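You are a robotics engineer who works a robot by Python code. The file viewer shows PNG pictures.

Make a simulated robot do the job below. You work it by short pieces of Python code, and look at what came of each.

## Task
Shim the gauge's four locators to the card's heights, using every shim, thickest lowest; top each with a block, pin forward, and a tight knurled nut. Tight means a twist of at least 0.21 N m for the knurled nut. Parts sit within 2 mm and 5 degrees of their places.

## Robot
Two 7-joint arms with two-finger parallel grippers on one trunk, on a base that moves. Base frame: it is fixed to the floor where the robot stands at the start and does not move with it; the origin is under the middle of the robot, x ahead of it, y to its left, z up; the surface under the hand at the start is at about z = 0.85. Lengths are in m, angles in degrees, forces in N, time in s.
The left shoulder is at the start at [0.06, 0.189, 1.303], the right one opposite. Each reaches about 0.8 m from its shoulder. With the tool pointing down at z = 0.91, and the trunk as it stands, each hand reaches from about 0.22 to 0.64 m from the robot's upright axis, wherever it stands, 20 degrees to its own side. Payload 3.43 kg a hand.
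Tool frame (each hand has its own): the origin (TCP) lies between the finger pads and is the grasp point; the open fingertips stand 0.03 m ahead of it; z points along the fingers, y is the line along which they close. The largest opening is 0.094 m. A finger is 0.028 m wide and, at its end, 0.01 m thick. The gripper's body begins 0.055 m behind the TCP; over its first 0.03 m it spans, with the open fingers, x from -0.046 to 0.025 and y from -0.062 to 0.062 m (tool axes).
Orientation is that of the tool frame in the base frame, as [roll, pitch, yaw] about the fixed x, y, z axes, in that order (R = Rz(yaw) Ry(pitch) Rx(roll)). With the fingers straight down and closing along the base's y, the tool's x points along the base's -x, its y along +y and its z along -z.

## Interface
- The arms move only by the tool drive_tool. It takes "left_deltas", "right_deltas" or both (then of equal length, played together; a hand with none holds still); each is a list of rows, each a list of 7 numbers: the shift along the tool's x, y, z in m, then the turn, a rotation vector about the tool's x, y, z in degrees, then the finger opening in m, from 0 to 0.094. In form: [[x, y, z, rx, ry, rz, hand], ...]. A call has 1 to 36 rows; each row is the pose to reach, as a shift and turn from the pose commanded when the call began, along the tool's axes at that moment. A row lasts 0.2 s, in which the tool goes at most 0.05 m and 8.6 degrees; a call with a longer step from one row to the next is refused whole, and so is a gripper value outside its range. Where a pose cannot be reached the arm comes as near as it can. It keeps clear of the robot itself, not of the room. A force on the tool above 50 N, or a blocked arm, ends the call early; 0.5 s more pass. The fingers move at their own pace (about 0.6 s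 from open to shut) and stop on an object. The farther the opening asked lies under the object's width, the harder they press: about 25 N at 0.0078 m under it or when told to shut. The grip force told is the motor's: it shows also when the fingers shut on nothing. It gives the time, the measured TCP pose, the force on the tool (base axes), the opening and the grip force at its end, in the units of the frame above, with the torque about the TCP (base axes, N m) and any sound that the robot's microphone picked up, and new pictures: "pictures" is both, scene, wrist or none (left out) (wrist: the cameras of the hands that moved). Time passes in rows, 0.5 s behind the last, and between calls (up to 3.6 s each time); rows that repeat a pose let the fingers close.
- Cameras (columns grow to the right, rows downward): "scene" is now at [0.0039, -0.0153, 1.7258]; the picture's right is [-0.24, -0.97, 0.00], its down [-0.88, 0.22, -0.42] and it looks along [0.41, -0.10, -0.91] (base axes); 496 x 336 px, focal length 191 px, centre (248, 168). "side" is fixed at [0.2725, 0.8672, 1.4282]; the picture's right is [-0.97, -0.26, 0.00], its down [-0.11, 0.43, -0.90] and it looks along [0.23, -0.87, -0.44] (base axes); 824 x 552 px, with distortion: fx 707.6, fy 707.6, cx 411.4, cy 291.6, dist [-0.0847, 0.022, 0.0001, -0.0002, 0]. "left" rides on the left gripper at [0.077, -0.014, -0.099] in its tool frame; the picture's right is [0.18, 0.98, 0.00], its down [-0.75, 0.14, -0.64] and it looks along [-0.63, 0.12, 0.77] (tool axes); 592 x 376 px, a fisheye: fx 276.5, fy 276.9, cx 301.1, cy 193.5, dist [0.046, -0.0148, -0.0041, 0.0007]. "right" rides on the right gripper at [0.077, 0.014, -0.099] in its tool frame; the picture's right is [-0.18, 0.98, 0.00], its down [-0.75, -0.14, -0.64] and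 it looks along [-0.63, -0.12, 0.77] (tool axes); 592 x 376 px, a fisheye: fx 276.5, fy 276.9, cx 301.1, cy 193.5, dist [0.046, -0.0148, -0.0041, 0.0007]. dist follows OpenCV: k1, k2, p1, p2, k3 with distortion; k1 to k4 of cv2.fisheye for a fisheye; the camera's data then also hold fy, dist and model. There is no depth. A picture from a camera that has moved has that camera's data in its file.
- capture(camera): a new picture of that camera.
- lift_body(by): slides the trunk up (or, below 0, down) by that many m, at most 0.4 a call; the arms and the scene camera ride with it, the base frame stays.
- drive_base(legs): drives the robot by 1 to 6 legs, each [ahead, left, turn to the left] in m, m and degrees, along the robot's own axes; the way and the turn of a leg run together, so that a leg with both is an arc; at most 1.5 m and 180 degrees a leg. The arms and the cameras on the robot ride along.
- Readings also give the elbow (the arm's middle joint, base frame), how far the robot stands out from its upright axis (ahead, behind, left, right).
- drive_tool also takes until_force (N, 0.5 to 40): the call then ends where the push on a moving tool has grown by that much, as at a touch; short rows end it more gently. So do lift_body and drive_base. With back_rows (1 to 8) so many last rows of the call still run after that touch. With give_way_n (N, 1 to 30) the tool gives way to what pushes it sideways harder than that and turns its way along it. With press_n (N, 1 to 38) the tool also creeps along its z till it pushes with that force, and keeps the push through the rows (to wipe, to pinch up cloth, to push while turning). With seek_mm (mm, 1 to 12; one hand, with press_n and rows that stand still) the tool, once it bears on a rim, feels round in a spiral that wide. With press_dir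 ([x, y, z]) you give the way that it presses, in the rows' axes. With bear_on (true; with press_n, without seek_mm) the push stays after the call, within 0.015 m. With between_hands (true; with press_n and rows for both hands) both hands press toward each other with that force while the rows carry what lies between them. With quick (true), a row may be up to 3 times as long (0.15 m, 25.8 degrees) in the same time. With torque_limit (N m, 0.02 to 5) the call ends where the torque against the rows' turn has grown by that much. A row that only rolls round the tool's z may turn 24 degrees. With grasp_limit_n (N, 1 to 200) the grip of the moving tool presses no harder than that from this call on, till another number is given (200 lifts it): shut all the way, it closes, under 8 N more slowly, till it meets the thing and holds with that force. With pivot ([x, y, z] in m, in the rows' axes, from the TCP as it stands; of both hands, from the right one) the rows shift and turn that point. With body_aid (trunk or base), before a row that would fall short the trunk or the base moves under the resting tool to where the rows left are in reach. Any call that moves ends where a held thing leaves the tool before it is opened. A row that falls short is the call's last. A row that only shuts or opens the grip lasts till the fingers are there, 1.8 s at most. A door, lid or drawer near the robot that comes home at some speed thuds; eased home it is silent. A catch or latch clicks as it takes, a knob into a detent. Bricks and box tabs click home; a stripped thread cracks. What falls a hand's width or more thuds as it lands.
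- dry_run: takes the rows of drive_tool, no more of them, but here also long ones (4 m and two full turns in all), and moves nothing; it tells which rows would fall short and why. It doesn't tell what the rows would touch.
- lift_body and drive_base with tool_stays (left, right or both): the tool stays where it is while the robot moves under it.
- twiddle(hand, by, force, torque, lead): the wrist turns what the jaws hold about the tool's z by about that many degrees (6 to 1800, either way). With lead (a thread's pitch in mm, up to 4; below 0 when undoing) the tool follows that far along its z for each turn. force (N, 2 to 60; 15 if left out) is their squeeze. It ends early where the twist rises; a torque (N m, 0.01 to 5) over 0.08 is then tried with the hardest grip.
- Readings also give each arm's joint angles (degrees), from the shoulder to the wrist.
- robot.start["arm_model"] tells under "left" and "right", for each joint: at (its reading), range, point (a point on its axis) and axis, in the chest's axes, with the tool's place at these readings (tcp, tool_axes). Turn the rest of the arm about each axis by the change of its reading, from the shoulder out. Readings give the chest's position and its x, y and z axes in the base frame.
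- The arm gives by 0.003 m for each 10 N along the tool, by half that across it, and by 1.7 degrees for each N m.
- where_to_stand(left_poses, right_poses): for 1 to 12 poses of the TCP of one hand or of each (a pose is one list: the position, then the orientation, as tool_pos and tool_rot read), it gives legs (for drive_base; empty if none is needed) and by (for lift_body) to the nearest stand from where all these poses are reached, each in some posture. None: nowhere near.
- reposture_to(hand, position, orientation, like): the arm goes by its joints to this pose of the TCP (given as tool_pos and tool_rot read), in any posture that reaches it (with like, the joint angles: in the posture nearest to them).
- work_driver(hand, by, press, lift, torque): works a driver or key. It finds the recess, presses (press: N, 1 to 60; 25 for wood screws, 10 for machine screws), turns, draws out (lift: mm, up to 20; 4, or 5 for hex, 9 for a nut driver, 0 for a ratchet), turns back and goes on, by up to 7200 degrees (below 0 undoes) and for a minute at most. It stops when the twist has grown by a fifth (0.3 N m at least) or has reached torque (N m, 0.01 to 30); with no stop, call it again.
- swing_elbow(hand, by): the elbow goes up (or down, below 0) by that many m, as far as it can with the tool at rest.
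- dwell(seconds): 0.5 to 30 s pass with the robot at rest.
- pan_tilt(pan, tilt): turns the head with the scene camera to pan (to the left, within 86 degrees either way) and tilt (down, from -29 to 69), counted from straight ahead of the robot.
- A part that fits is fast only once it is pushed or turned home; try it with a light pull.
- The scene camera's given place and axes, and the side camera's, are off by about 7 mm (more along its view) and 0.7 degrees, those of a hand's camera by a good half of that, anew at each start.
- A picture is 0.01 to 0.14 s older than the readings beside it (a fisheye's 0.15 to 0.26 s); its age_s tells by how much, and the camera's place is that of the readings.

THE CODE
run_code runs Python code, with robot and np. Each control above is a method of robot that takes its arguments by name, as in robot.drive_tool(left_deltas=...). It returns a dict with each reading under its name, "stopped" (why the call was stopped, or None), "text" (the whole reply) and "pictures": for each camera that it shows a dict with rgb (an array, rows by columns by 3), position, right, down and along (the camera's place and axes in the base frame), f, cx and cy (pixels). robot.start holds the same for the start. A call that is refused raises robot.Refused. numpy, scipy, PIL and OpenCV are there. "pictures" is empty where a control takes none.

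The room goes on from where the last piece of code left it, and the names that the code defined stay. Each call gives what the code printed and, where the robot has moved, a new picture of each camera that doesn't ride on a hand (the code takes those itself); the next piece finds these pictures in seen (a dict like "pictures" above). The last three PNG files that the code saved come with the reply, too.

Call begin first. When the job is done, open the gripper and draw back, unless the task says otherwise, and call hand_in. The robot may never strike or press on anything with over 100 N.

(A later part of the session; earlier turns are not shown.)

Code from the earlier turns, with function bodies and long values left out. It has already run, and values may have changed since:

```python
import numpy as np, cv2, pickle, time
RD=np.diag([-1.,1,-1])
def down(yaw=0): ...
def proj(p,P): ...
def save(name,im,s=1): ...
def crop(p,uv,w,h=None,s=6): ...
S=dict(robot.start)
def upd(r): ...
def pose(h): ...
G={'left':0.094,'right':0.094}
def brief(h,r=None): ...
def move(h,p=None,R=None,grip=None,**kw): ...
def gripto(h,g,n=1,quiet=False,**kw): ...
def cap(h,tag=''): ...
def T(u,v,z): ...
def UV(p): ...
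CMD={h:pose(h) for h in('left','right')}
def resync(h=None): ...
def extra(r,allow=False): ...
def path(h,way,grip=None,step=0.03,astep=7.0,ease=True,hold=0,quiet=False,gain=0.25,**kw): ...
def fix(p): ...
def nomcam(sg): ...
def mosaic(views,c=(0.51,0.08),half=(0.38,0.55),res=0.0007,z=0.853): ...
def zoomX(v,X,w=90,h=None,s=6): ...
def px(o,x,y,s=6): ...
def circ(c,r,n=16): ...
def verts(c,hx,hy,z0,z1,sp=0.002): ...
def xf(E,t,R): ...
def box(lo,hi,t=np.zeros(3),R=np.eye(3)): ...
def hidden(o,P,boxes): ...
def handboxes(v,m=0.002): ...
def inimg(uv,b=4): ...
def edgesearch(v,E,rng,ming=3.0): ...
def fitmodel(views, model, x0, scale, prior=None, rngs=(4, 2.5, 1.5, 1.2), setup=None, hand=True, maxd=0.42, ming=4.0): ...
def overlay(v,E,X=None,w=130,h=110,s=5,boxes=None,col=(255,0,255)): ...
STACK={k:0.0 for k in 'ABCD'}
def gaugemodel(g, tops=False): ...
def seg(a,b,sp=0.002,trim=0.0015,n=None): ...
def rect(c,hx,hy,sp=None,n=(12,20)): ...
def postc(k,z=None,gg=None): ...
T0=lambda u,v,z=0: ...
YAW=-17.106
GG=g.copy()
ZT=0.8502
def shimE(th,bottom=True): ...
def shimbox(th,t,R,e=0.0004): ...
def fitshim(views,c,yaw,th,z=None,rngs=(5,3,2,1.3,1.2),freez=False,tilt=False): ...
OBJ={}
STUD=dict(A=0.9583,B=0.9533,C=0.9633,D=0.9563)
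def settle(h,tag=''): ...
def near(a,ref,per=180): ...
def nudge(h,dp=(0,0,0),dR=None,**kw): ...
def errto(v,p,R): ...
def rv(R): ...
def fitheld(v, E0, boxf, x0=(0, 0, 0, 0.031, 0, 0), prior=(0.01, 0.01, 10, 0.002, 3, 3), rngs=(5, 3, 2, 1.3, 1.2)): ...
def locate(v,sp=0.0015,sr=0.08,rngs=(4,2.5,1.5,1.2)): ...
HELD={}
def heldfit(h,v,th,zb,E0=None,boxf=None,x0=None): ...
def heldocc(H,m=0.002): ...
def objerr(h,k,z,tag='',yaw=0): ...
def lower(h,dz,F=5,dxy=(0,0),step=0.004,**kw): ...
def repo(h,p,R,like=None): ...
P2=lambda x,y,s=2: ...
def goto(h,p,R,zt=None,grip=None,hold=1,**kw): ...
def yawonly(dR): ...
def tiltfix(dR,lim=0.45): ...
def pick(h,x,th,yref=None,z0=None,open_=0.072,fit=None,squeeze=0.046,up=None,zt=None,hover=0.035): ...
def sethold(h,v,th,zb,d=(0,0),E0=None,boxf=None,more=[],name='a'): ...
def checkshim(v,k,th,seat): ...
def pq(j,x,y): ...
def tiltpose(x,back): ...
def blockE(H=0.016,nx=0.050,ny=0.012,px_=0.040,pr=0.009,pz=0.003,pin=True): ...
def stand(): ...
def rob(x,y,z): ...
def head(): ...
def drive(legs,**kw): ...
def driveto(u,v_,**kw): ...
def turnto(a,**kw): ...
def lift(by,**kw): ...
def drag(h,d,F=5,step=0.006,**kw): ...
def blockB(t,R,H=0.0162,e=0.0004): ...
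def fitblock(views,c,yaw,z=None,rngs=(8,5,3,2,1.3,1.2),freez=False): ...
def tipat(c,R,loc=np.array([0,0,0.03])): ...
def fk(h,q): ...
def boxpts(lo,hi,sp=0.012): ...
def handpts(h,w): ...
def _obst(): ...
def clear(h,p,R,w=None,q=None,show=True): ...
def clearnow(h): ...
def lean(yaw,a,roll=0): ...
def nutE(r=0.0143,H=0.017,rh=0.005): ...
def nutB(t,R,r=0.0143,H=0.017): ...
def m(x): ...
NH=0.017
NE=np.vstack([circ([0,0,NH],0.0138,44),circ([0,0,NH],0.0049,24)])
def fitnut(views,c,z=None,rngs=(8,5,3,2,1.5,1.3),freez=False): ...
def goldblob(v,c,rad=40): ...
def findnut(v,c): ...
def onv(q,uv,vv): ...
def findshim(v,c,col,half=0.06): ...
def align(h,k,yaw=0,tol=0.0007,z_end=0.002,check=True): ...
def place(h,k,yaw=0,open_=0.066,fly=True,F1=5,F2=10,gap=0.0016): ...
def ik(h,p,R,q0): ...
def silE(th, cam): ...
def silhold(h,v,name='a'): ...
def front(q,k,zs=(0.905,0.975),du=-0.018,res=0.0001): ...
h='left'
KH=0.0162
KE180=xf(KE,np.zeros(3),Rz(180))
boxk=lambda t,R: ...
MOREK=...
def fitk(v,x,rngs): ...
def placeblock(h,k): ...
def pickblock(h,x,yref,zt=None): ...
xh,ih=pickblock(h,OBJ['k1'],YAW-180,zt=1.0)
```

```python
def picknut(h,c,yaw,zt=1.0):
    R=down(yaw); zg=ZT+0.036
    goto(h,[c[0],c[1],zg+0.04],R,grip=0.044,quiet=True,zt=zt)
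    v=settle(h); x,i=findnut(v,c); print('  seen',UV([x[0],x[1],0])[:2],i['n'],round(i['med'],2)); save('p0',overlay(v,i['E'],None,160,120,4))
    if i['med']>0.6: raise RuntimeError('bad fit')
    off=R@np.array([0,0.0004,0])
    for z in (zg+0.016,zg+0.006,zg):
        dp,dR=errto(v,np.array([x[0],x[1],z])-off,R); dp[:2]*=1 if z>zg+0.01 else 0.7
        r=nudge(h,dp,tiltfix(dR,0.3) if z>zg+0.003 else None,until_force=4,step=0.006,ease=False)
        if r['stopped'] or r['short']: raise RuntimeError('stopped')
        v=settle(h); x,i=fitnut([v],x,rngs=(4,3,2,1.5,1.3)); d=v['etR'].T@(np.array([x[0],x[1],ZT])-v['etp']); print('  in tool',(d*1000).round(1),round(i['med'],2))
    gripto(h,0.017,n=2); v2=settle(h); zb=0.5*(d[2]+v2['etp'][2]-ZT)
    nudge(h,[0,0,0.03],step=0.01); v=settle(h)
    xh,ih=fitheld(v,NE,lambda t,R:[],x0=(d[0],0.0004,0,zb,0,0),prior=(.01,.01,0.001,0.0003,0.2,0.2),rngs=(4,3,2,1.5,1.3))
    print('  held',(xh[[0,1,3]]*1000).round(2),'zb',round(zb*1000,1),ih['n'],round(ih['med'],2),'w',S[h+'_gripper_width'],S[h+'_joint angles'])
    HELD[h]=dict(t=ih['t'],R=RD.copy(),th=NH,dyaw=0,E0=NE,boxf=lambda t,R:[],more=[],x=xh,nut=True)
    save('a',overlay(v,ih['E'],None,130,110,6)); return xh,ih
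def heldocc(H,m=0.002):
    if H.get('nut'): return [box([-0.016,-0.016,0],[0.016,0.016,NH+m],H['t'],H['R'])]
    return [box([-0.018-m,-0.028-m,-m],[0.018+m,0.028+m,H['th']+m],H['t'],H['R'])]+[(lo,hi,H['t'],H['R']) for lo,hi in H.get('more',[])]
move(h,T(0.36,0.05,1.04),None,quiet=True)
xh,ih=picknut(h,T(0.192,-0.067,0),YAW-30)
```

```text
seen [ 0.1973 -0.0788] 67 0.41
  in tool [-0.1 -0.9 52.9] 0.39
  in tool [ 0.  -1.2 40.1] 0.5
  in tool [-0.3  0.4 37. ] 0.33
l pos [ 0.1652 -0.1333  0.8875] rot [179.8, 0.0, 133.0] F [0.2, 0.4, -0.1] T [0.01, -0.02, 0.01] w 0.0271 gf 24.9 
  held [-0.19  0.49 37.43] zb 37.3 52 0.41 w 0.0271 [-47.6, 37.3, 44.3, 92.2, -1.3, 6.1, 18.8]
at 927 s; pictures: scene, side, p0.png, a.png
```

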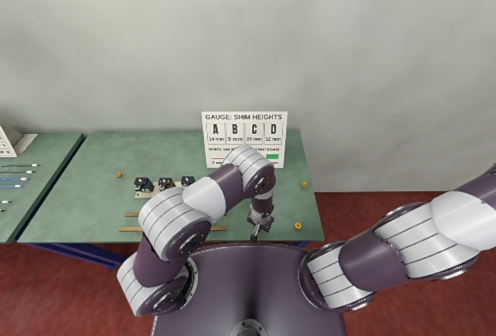

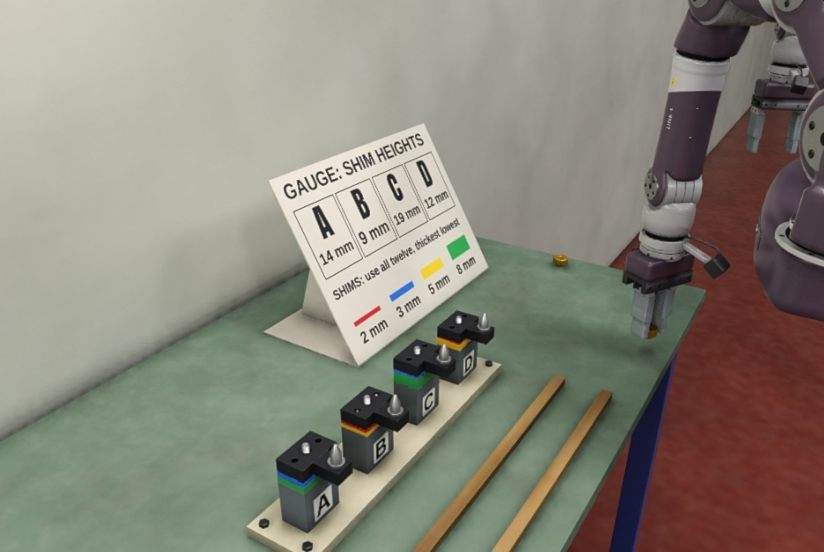

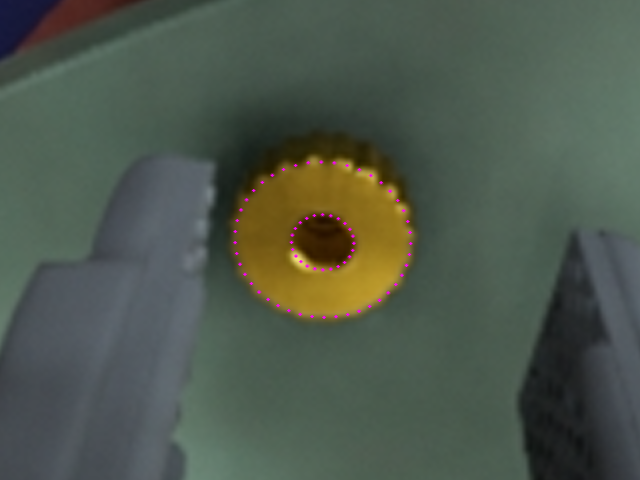

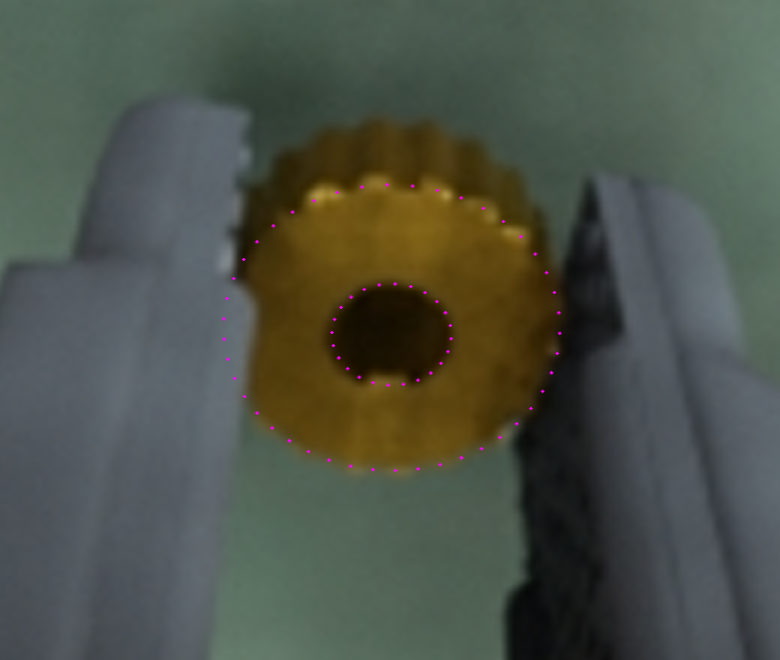

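```python
def nut_on(h,k):
    H=HELD[h]; p=postc(k,STUD[k]+0.010,GG)-down(YAW)@H['t']
    goto(h,p,down(YAW),zt=1.05,quiet=True)
    v,de,zb=align(h,k,tol=0.0005,check=False)
    r=lower(h,zb-(STUD[k]-0.008),F=3,dxy=de[:2]*0.25,step=0.001)
    v,i,dp,dR,de=objerr(h,k,STUD[k]); print('  nut bottom below stud top by',round(de[2]*1000,2),'F',S[h+'_mean force'],S[h+'_joint angles'])
    save('a',crop(v,proj(v,postc(k,STUD[k],GG)),200,170,4)[0]); return v,de
path(h,[(T(0.26,-0.08,0.96),None),(T(0.31,-0.02,1.04),down(YAW))],quiet=True)
k='B'; v,de=nut_on(h,k)
```

```text
loc [ 0.48 -0.07 -0.73] [ 0.07 -0.07 -0.02] 224 0.14 | obj err uvz [-1.25 -0.77  0.81] rot [-0.02 -0.11  0.3 ]
  loc [ 0.09 -0.34  0.38] [ 0.01 -0.02  0.03] 229 0.16 | obj err uvz [-0.27 -0.41 -0.76] rot [-0.02 -0.14 -0.21]
  loc [-0.43 -0.15 -0.11] [ 0.02 -0.03  0.04] 227 0.15 | obj err uvz [ 0.94 -0.44 -0.17] rot [-0.03 -0.17 -0.19]
  loc [ 0.09  0.84 -1.06] [ 0.08 -0.07  0.06] 228 0.14 | obj err uvz [ 0.95 -0.71  0.38] rot [-0.04 -0.19 -0.19]
  loc [-0.37  0.33 -0.43] [ 0.04 -0.05  0.06] 227 0.15 | obj err uvz [-0.06 -0.21  0.73] rot [-0.02 -0.15 -0.19]
  loc [-0.82 -0.09 -0.49] [ 0.02 -0.02  0.04] 228 0.13 | obj err uvz [-0.08  0.28 -0.28] rot [-0.05 -0.16 -0.2 ]
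   >> stopped in row 10 (left hand): the force on the tool changed by as much as was asked; the commanded pose now lies on the row's line, as far along as the tool got
l pos [0.4982 0.2266 0.9877] rot [179.9, -0.2, 163.0] F [0.8, 1.2, 0.0] T [0.08, -0.01, -0.03] w 0.0271 gf 24.7 STOP: stopped in row 10 (left hand): the force on the tool changed by as much as was asked; the commanded pose now lies on the row's line, as far along as the tool got
  loc [ 0.28  0.8  -0.02] [ 0.05 -0.02  0.06] 219 0.16 | obj err uvz [-0.3  -0.44  3.25] rot [-0.15 -0.22 -0.22]
  nut bottom below stud top by 3.25 F [-0.1, 1.09, -0.78] [25.0, 49.8, 24.4, 68.0, -0.2, 37.9, -24.8]
at 943 s; pictures: scene, side, a.png
```

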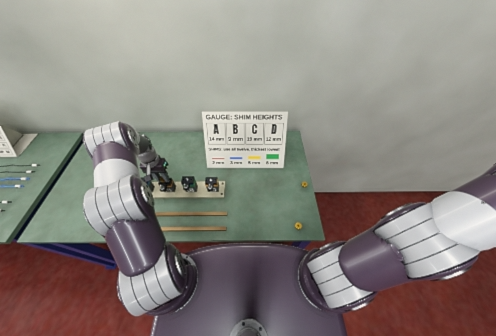

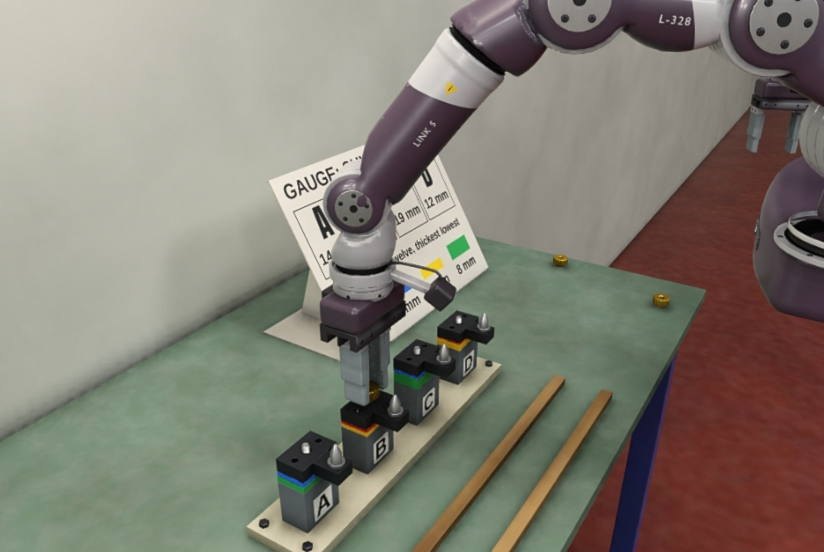

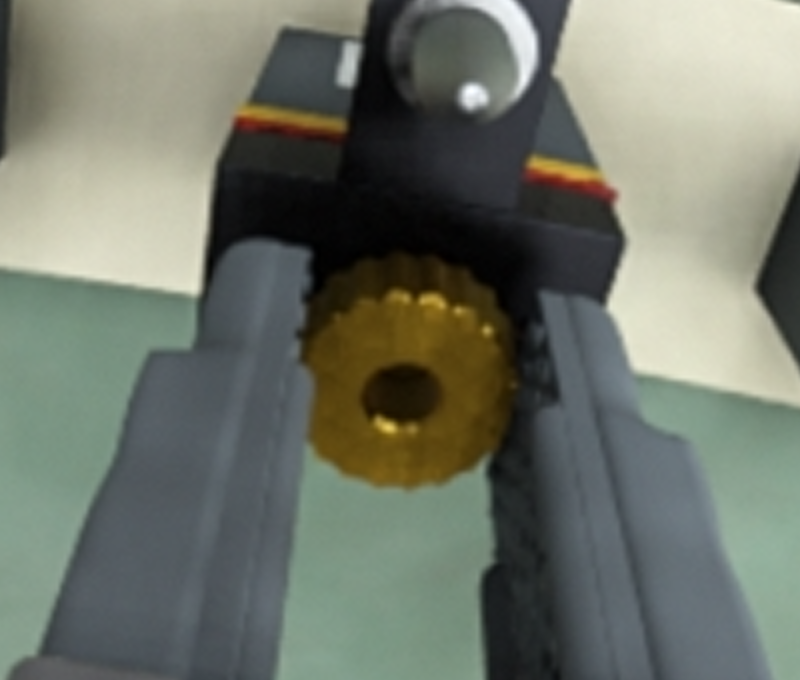

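```python
def spin(h,deg,step=12,lead=0.0,hold=0,**kw):
    n=max(1,int(np.ceil(abs(deg)/step))); assert n+hold<=36
    rows=[[0,0,lead*1e-3*deg*t/n/360,0,0,deg*t/n,float(G[h])] for t in range(1,n+1)]; rows+=[rows[-1]]*hold
    r=upd(robot.drive_tool(**{h+'_deltas':rows},**kw)); extra(r); resync(h)
    print('  spin',deg,'z',S[h+'_tool_pos'][2],'uv',(UV(S[h+'_tool_pos'])[:2]).round(4),'yaw',round(near(S[h+'_tool_rot'][2]-180-YAW,0,360),1),'j7',S[h+'_joint angles'][6],'F',S[h+'_ft_force'],'T',S[h+'_torque'],'w',S[h+'_gripper_width'],'gf',S[h+'_grasp_force'])
    return r
r=spin(h,0.01,hold=3,press_n=4)
r=spin(h,135,step=8,press_n=4,torque_limit=0.15)
v=settle(h); save('a',v['rgb'],1.5); brief(h)
```

```text
spin 0.01 z 0.9877 uv [0.4094 0.3631] yaw 0.1 j7 -24.8 F [0.4, 0.9, 4.4] T [0.04, 0.01, 0.02] w 0.0271 gf 25.1
  spin 135 z 0.9875 uv [0.4092 0.3638] yaw -135.1 j7 -160.1 F [0.4, 2.4, 2.2] T [-0.06, 0.02, 0.02] w 0.0271 gf 24.9
l pos [0.4981 0.2273 0.9875] rot [-179.9, 0.1, 27.9] F [-0.1, 2.0, 3.1] T [0.0, 0.01, -0.03] w 0.0267 gf 25.3
at 949 s; pictures: scene, side, a.png
```

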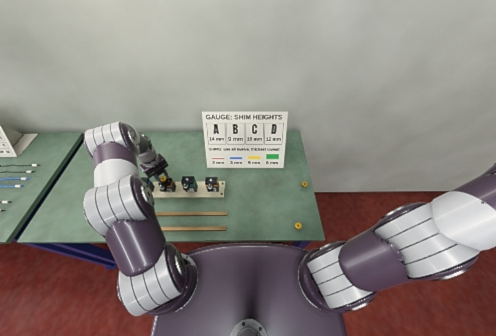

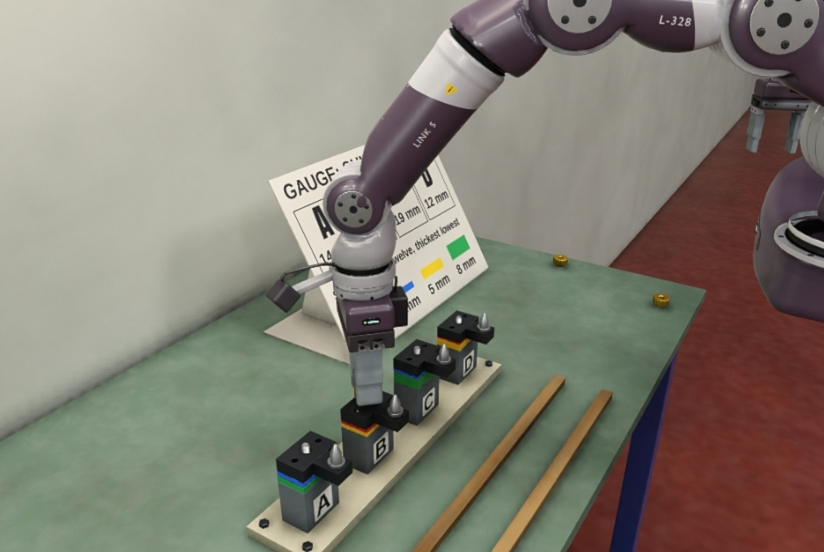

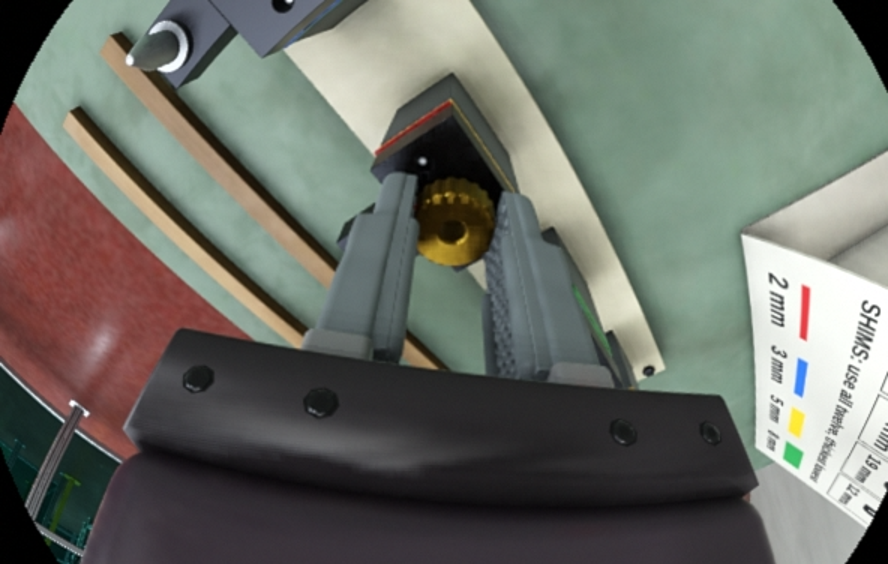

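```python
def dz(h,d,hold=1,**kw):
    r=upd(robot.drive_tool(**{h+'_deltas':[[0,0,-d,0,0,0,float(G[h])]]*(1+hold)},**kw)); extra(r); resync(h); return r
dz(h,0.0009); brief(h)
gripto(h,0.0325,n=2)
r=spin(h,-135,step=15,torque_limit=0.1)
v=settle(h); locate(v); x,i=fitnut([v],postc(k,0,GG),z=STUD[k]-0.0037,rngs=(4,3,2,1.5,1.3)); print('nut rel stud',UV(np.r_[x[:2],0]-postc(k,0,GG))*1000,'tool rel stud',UV(v['etp']-postc(k,STUD[k],GG))*1000)
save('a',overlay(v,i['E'],None,160,140,5))
r=spin(h,-150,step=15,torque_limit=0.1)
gripto(h,0.0215,n=2)
r=spin(h,0.01,hold=2,press_n=3)
r=spin(h,285,step=10,press_n=3,torque_limit=0.15)
z0=S[h+'_tool_pos'][2]
dz(h,0.0025,hold=3); brief(h); print(S[h+'_mean force'],S[h+'_tool_pos'][2]-z0)
```

```text
l pos [0.498  0.2274 0.9875] rot [179.9, -0.1, 28.0] F [2.5, 1.9, 0.5] T [0.15, -0.09, 0.02] w 0.0267 gf 24.3 
l pos [0.4966 0.2249 0.988 ] rot [-180.0, 0.0, 28.0] F [0.0, -0.5, -0.7] T [-0.02, 0.0, 0.01] w 0.033 gf 0.1 
  spin -135 z 0.9883 uv [0.4094 0.3642] yaw 0.3 j7 -24.7 F [0.5, 0.2, -0.1] T [0.02, -0.01, 0.0] w 0.033 gf 0.2
nut rel stud [0.0959 0.1213 0.    ] tool rel stud [ 0.4272 -0.9814 34.2858]
  spin -150 z 0.988 uv [0.4095 0.3618] yaw 150.4 j7 124.9 F [0.4, 0.4, -0.2] T [0.02, -0.02, 0.01] w 0.033 gf 0.0
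l pos [0.4983 0.2274 0.9873] rot [180.0, 0.2, -47.1] F [0.1, 4.9, 0.1] T [0.03, 0.05, 0.02] w 0.0274 gf 14.5 
  spin 0.01 z 0.9872 uv [0.4093 0.3638] yaw 150.0 j7 125.1 F [0.9, 3.1, 3.5] T [0.09, 0.05, 0.03] w 0.0274 gf 14.9
  spin 285 z 0.9861 uv [0.4106 0.3639] yaw -134.7 j7 -159.4 F [0.1, 4.5, 3.5] T [0.09, 0.02, 0.0] w 0.0274 gf 15.3
l pos [0.4995 0.227  0.9861] rot [-179.7, 0.2, 28.2] F [0.7, 4.1, 0.2] T [0.09, -0.01, 0.03] w 0.0274 gf 14.5 
[0.34, 3.63, 0.28] 0.0
at 965 s; pictures: scene, side, a.png
```

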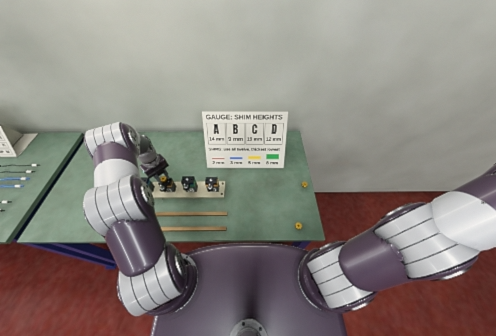

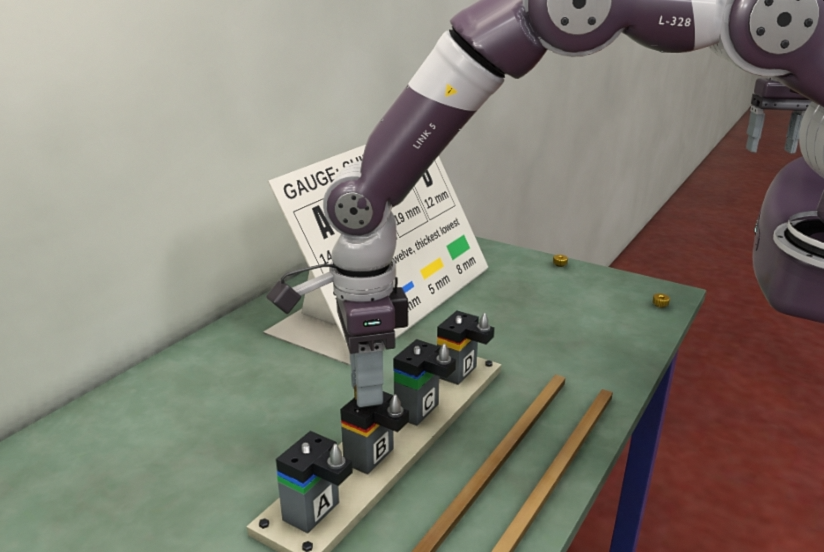

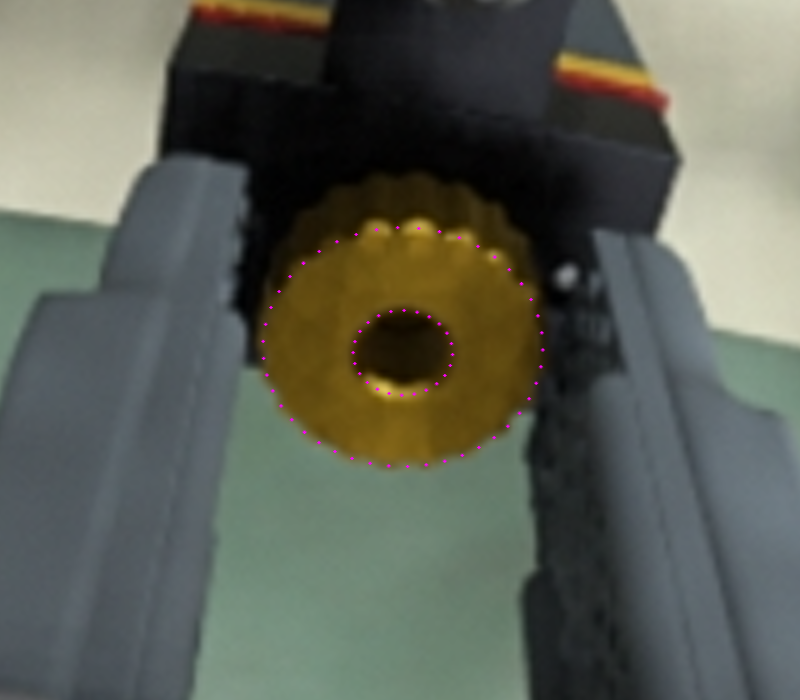

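```python
def wshift(h,d,hold=1):
    R=pose(h)[1]; e=R.T@np.asarray(d,float)
    r=upd(robot.drive_tool(**{h+'_deltas':[[float(e[0]),float(e[1]),float(e[2]),0,0,0,float(G[h])]]*(1+hold)})); extra(r); resync(h); return r
def toolyaw(h,ref=0): return near(S[h+'_tool_rot'][2]-180-YAW,ref,360)
def j7(h): return S[h+'_joint angles'][6]*(1 if h=='left' else -1)
def regrip(h,k,zn,top=150,grip=0.0215):
    # open, turn back to yaw 0, centre by the camera, turn on to the stroke's start, close
    gripto(h,0.0330,n=2,quiet=True)
    y=toolyaw(h); r=spin(h,y,step=15,torque_limit=0.12)
    if r['stopped']: raise RuntimeError('touch on the way back')
    v=settle(h); locate(v); x,i=fitnut([v],postc(k,0,GG),z=zn,rngs=(4,3,2,1.5,1.3))
    e=postc(k,zn+0.0365,GG)-(v['etp']+v['etR']@[0,0.0003,0]+(v['etR'][:,2]*0.025)*[1,1,0]); print('  nut off',(UV(np.r_[x[:2],0]-postc(k,0,GG))[:2]*1000).round(2),'tool err',(UV(e)*1000).round(2))
    save('a',overlay(v,i['E'],None,160,140,5))
    wshift(h,e*[0.5,0.5,0.6])
    up=min(top,165-j7(h))
    if up>1:
        r=spin(h,-up,step=15,torque_limit=0.12)
        if r['stopped']: raise RuntimeError('touch on the way back')
    gripto(h,grip,n=2,quiet=True)
def stroke(h,lim=0.08):
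    n=j7(h)+165
    return spin(h,min(n,330),step=10,lead=1.25,torque_limit=lim,press_n=2),min(n,330)
zn=STUD[k]-0.00325-1.25e-3*420/360; tot=420
for s in range(5):
    regrip(h,k,zn); a0=j7(h)
    r,n=stroke(h); n=a0-j7(h); tot+=n; zn-=1.25e-3*n/360; print('total',tot,'gap est',round((zn-0.9203-STACK[k])*1000,2))
    if r['stopped']: break
upd(robot.dwell(seconds=0.5)); brief(h)
```

```text
spin -134.994 z 0.9867 uv [0.4098 0.3616] yaw 0.3 j7 -25.0 F [-0.4, -0.3, 0.3] T [0.01, 0.0, -0.01] w 0.0332 gf 0.0
  nut off [-0.06  0.12] tool err [ 0.1   1.76 -2.05]
  spin -150 z 0.9855 uv [0.409 0.362] yaw 150.3 j7 125.1 F [-0.3, 0.2, 0.3] T [-0.01, 0.0, 0.0] w 0.0332 gf 0.0
  spin 289.6 z 0.9834 uv [0.4078 0.3628] yaw -139.6 j7 -164.6 F [-1.7, 3.0, 2.3] T [-0.01, 0.03, 0.04] w 0.0269 gf 14.4
total 709.2 gap est 2.09
  spin -139.794 z 0.9838 uv [0.4089 0.3616] yaw 0.3 j7 -25.0 F [-0.4, -0.1, 0.2] T [-0.03, -0.01, 0.01] w 0.0329 gf 0.0
  nut off [0.15 0.14] tool err [0.35 1.49 0.61]
  spin -150 z 0.9846 uv [0.4088 0.3616] yaw 150.4 j7 125.0 F [0.3, -0.3, 0.5] T [0.02, -0.02, 0.01] w 0.0329 gf 0.1
  spin 290.1 z 0.9832 uv [0.4105 0.3653] yaw -140.1 j7 -165.3 F [3.1, 3.1, 2.3] T [0.19, -0.03, 0.04] w 0.0265 gf 14.5
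total 999.6 gap est 1.08
  spin -140.394 z 0.9835 uv [0.4096 0.3632] yaw 0.7 j7 -24.7 F [0.5, -0.3, -0.3] T [0.0, 0.0, 0.0] w 0.0332 gf 0.0
  nut off [0.25 0.2 ] tool err [-1.23  0.84  0.92]
  spin -150 z 0.9828 uv [0.4107 0.3638] yaw 150.8 j7 125.1 F [-0.5, -0.8, 0.3] T [0.0, 0.0, -0.01] w 0.0332 gf 0.0
  spin 290.0 z 0.9816 uv [0.41   0.3635] yaw -139.6 j7 -164.8 F [1.8, 2.0, 1.1] T [0.13, 0.05, -0.01] w 0.0264 gf 14.9
total 1289.4 gap est 0.07
  spin -139.894 z 0.9802 uv [0.4101 0.3625] yaw 0.5 j7 -24.9 F [0.9, -0.3, -0.4] T [-0.04, 0.01, 0.0] w 0.0335 gf 0.0
  nut off [0.08 0.17] tool err [-0.58  1.15  1.64]
  spin -150 z 0.9824 uv [0.4103 0.364 ] yaw 150.7 j7 124.9 F [1.3, -0.5, -0.8] T [-0.01, 0.01, 0.0] w 0.0335 gf 0.1
   >> stopped in row 17 (left hand): the torque grew by the amount asked; the commanded pose is now the measured one
  spin 289.5 z 0.9818 uv [0.4084 0.3652] yaw 1.8 j7 -23.5 F [-1.7, 2.3, 0.9] T [0.1, 0.1, -0.08] w 0.0266 gf 14.5
total 1437.4 gap est -0.44
l pos [0.4977 0.2289 0.9818] rot [-179.9, -0.4, 164.7] F [-3.1, 1.8, 1.8] T [0.07, 0.06, -0.07] w 0.0266 gf 14.9
at 1022 s; pictures: scene, side, a.png
```

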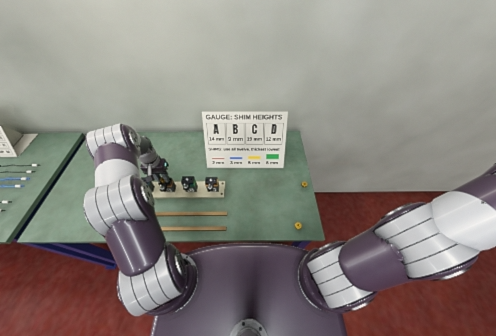

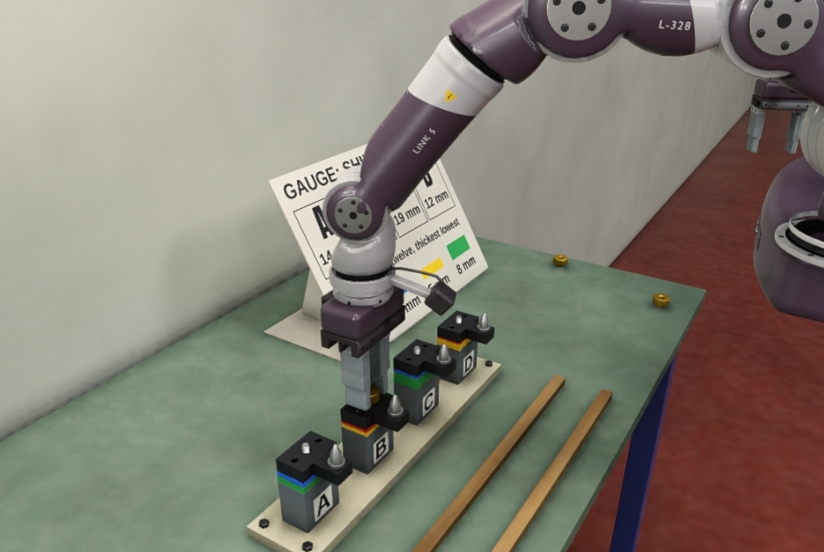

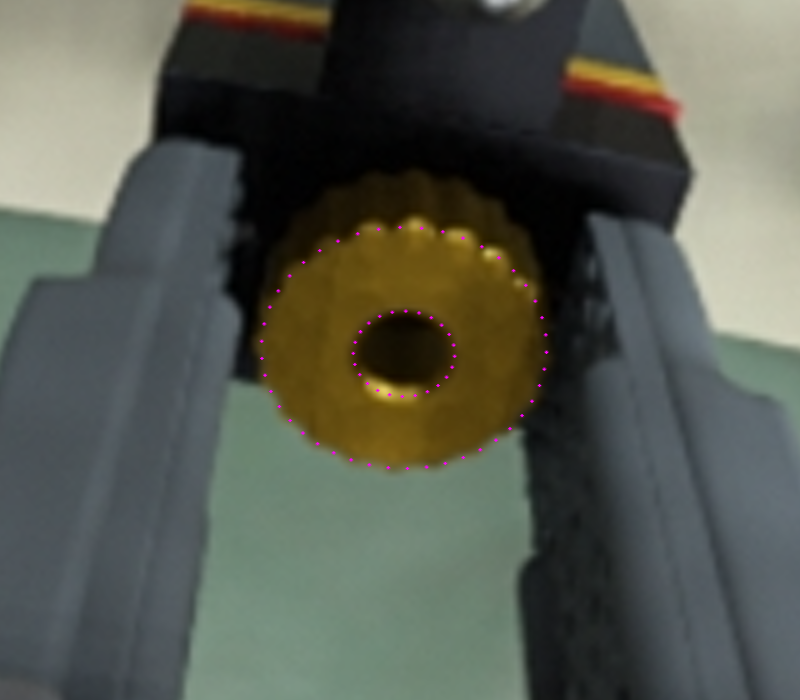

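```python
import inspect
def tq(h,n=4,dt=0.5):
    L=[]
    for i in range(n):
        upd(robot.dwell(seconds=dt)); L.append(S[h+'_torque'])
    return np.mean(L,0).round(3)
print(tq(h),S[h+'_mean force'])
gripto(h,0.017,n=2)
print(tq(h),S[h+'_mean force'])
r=spin(h,4,step=1,hold=2,torque_limit=0.2); print(r['stopped'],tq(h))
print(r['text'])
```

```text
[ 0.078  0.045 -0.038] [-2.55, 2.08, 1.96]
l pos [0.4977 0.2289 0.9818] rot [-179.9, -0.5, 164.6] F [-1.5, 2.0, 0.7] T [0.04, 0.02, 0.06] w 0.0259 gf 24.6 
[ 0.022 -0.008  0.048] [-2.38, 1.88, -0.27]
  spin 4 z 0.9818 uv [0.4084 0.3652] yaw -2.1 j7 -27.4 F [-0.3, 3.0, 1.9] T [-0.01, 0.05, 0.1] w 0.0259 gf 24.5
None [ 0.008 -0.028  0.038]
time_s: 1028.1
left_tool_pos: [0.4977, 0.2289, 0.9818]
left_tool_rot: [-179.9, -0.3, 160.8]
left_ft_force: [-0.3, 3.0, 1.9]
left_mean force: [-0.32, 3.68, 1.45]
left_torque: [-0.01, 0.05, 0.1]
left_gripper_width: 0.0259
left_grasp_force: 24.5
left_joint angles: [25.1, 50.0, 26.2, 66.0, 0.0, 38.0, -27.4]
left_elbow: [0.3058, 0.202, 1.3791]
right_tool_pos: [-0.057, -0.5886, 1.1008]
right_tool_rot: [179.8, 0.1, 103.1]
right_ft_force: [0.2, 0.4, 0.4]
right_mean force: [-0.23, 0.07, -0.21]
right_torque: [-0.02, -0.02, -0.02]
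right_gripper_width: 0.0658
right_grasp_force: 0.1
right_joint angles: [69.5, 32.5, 4.9, 109.2, 0.4, 33.3, -9.8]
right_elbow: [-0.0702, -0.4107, 1.5127]
left joints allow a turn about the tool's z of: [140.0, -200.0]
trunk travel left (down, up): [-0.846, 0.144]
robot x, y, heading: [-0.0863, -0.0028, -17.0]
stands out: [0.547, 0.252, 0.44, 0.603]
chest position: [-0.086, -0.0023, 1.2748]
chest axes: [[0.9568, -0.2906, -0.0009], [0.2906, 0.9568, 0.0], [0.0009, -0.0003, 1.0]]
head pan, tilt: [-0.1, 55.0]
at 1030 s; pictures: scene, side
```

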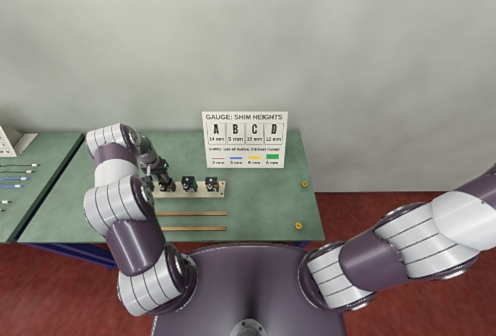

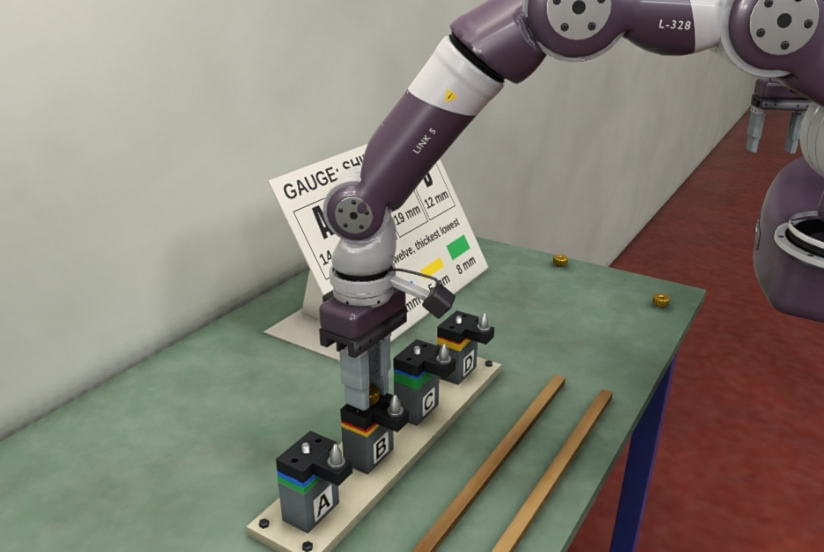

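```python
for i in range(4):
    r=spin(h,8,step=2,hold=2,torque_limit=0.15); t=tq(h); print(r['stopped'],t,S[h+'_mean force'])
    if r['stopped'] or abs(t[2])>0.15: break
```

```text
spin 8 z 0.9817 uv [0.4084 0.3653] yaw -9.7 j7 -35.2 F [0.2, 1.5, -0.4] T [0.0, 0.04, 0.09] w 0.0259 gf 24.8
None [-0.003 -0.038  0.028] [0.07, 0.89, 0.02]
  spin 8 z 0.9817 uv [0.4084 0.3653] yaw -17.6 j7 -42.8 F [-1.3, 1.7, 3.9] T [0.06, -0.05, 0.03] w 0.0259 gf 24.5
None [ 0.028 -0.035  0.062] [0.37, 2.25, 2.2]
  spin 8 z 0.9817 uv [0.4085 0.3653] yaw -25.6 j7 -50.7 F [-2.0, 1.7, -0.4] T [0.07, -0.01, 0.13] w 0.0259 gf 24.3
None [ 0.098 -0.085  0.068] [-2.99, 2.31, 0.49]
  spin 8 z 0.9816 uv [0.4085 0.3654] yaw -33.6 j7 -58.8 F [-0.5, 3.1, 1.8] T [0.01, 0.14, 0.11] w 0.0259 gf 24.6
None [0.055 0.165 0.09 ] [-1.68, 2.54, 2.29]
at 1047 s; pictures: scene, side
```

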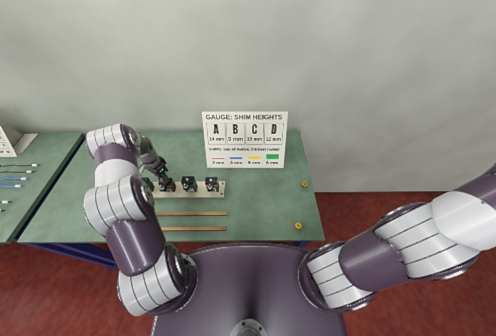

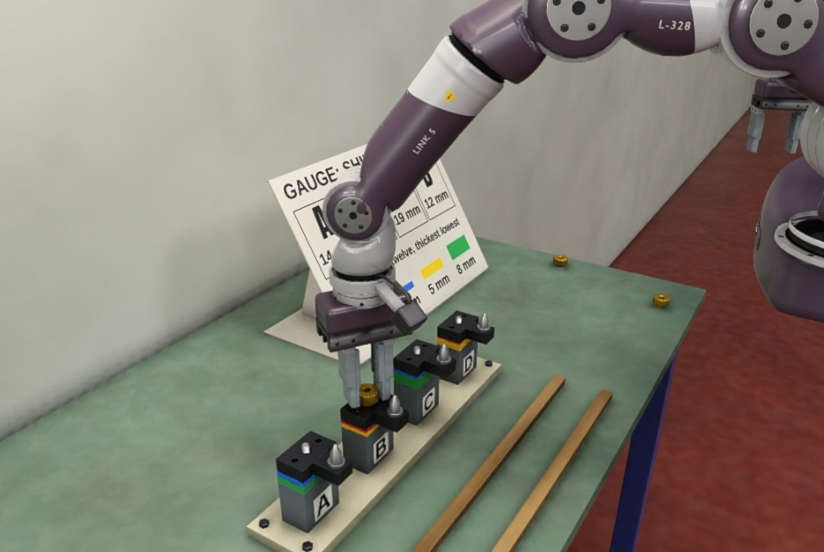

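```python
for i in range(6):
    r=spin(h,8,step=2,hold=2,lead=1.25,torque_limit=0.15); t=tq(h); print(r['stopped'],t,S[h+'_mean force'])
    if r['stopped'] or abs(t[2])>0.25: break
v=cap(h); save('a',crop(v,proj(v,postc(k,STUD[k],GG)),260,200,4)[0])
```

```text
spin 8 z 0.9815 uv [0.4087 0.3654] yaw -41.7 j7 -66.9 F [-3.3, 2.1, 1.9] T [0.05, -0.12, 0.17] w 0.0259 gf 24.5
None [ 0.092 -0.038  0.088] [-2.78, 2.36, 2.13]
   >> stopped in row 4 (left hand): the torque grew by the amount asked; the commanded pose is now the measured one
  spin 8 z 0.9815 uv [0.4087 0.3654] yaw -47.0 j7 -72.1 F [-0.4, 1.2, 0.2] T [0.03, -0.12, -0.02] w 0.0259 gf 24.4
stopped in row 4 (left hand): the torque grew by the amount asked; the commanded pose is now the measured one [ 0.032 -0.082 -0.023] [-0.32, 1.22, 0.01]
at 1055 s; pictures: scene, side, a.png
```

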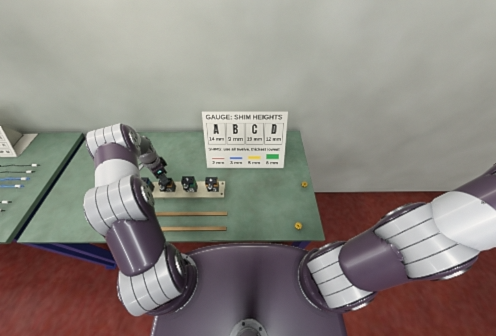

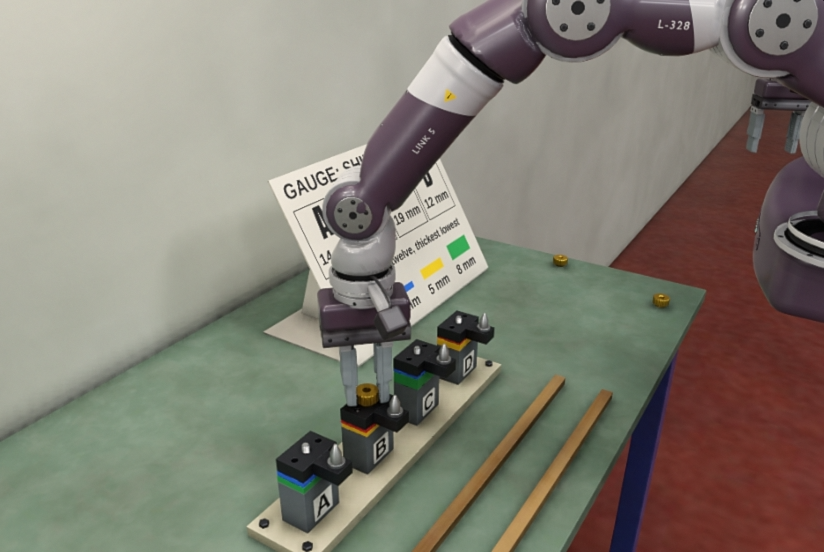

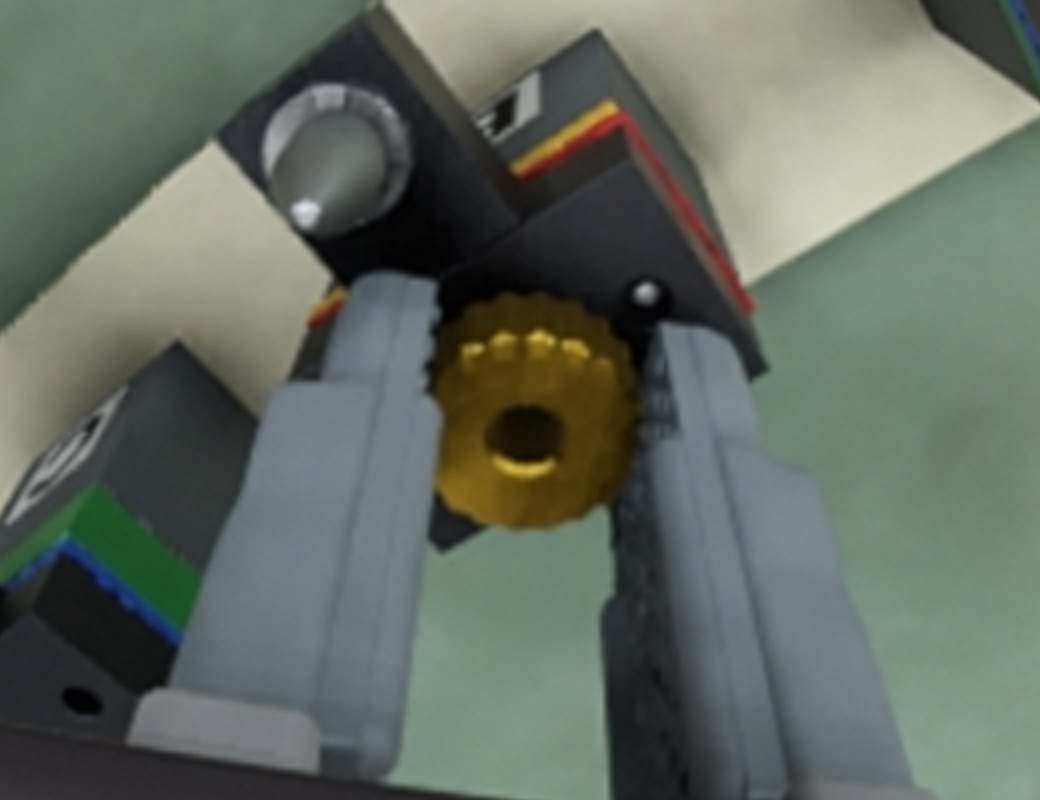

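```python
for i in range(10):
    r=spin(h,2,step=1,hold=2,lead=1.25,torque_limit=0.4); t=tq(h,3); print(r['stopped'],t,S[h+'_mean force'])
    if r['stopped'] or abs(t[2])>0.30: break
```

```text
spin 2 z 0.9815 uv [0.4086 0.3653] yaw -48.6 j7 -73.5 F [-0.2, 1.2, 0.1] T [0.01, -0.01, 0.15] w 0.0259 gf 24.8
None [ 0.033 -0.067  0.077] [-0.05, 1.18, -0.09]
  spin 2 z 0.9815 uv [0.4087 0.3654] yaw -50.5 j7 -75.6 F [0.4, 2.6, 2.6] T [-0.04, 0.01, 0.17] w 0.0259 gf 24.7
None [ 0.033 -0.037  0.083] [-0.3, 1.32, 2.78]
  spin 2 z 0.9815 uv [0.4086 0.3653] yaw -52.3 j7 -77.2 F [0.6, 2.1, 0.1] T [-0.02, -0.02, 0.2] w 0.0259 gf 24.8
None [ 0.097 -0.163  0.113] [-0.16, 0.56, -0.14]
  spin 2 z 0.9815 uv [0.4087 0.3653] yaw -54.4 j7 -79.3 F [0.0, 1.7, -0.1] T [0.02, -0.03, 0.24] w 0.0259 gf 25.0
None [ 0.037 -0.047  0.1  ] [0.29, 1.58, -0.15]
  spin 2 z 0.9815 uv [0.4087 0.3654] yaw -56.8 j7 -81.7 F [0.2, 1.6, 0.0] T [0.0, -0.1, 0.19] w 0.0259 gf 24.6
None [ 0.023 -0.057  0.093] [0.23, 0.76, -0.41]
  spin 2 z 0.9815 uv [0.4087 0.3653] yaw -58.6 j7 -83.4 F [-1.0, 2.4, -0.3] T [0.04, -0.09, 0.16] w 0.0259 gf 24.5
None [ 0.03  -0.09   0.103] [-0.37, 1.01, -0.16]
  spin 2 z 0.9815 uv [0.4087 0.3654] yaw -60.3 j7 -85.5 F [-3.5, 1.8, 0.1] T [0.06, -0.04, 0.18] w 0.0259 gf 25.1
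None [ 0.033 -0.057  0.103] [-2.66, 2.09, 0.62]
  spin 2 z 0.9815 uv [0.4087 0.3653] yaw -62.3 j7 -87.1 F [-3.4, 1.8, -0.7] T [-0.01, -0.05, 0.18] w 0.0259 gf 24.8
None [ 0.023 -0.11   0.093] [-2.81, 2.35, 0.12]
  spin 2 z 0.9815 uv [0.4088 0.3653] yaw -64.7 j7 -89.8 F [-0.6, 1.9, 0.5] T [0.02, -0.03, 0.15] w 0.0259 gf 24.5
None [ 0.033 -0.02   0.087] [0.18, 1.36, 0.14]
  spin 2 z 0.9815 uv [0.4088 0.3653] yaw -66.4 j7 -91.4 F [0.4, 1.3, 0.8] T [0.02, 0.01, 0.13] w 0.0259 gf 24.3
None [ 0.027 -0.033  0.097] [-0.1, 1.21, 0.16]
at 1080 s; pictures: scene, side
```

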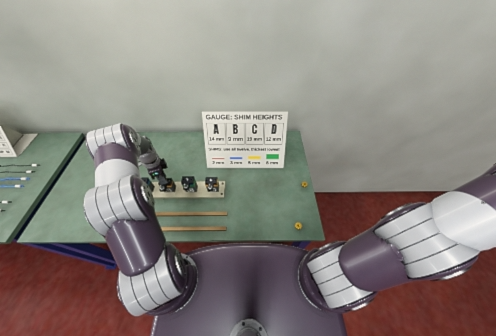

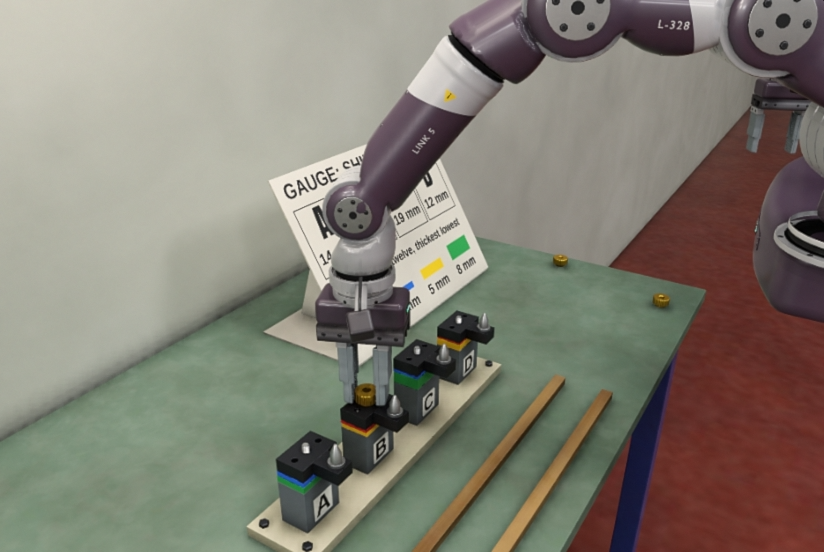

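```python
def avgpic(h,n=3):
    vs=[cap(h) for i in range(n)]; v=dict(vs[-1]); v['rgb']=np.mean([q['rgb'] for q in vs],0).astype(np.uint8); return v
v0=avgpic(h); c0=proj(v0,postc(k,STUD[k]+0.007,GG))
r=spin(h,6,step=3,lead=1.25,torque_limit=0.5); print(r['stopped']); print(tq(h,2))
v1=avgpic(h)
a=crop(v0,c0,90,90,7)[0]; b=crop(v1,c0,90,90,7)[0]
save('a',np.hstack([np.asarray(a),np.asarray(b)]))
```

```text
spin 6 z 0.9815 uv [0.4087 0.3654] yaw -72.6 j7 -97.9 F [2.6, 1.3, 0.0] T [-0.05, 0.04, 0.17] w 0.026 gf 24.5
None
[-0.03  -0.035  0.095]
at 1082 s; pictures: scene, side, a.png
```

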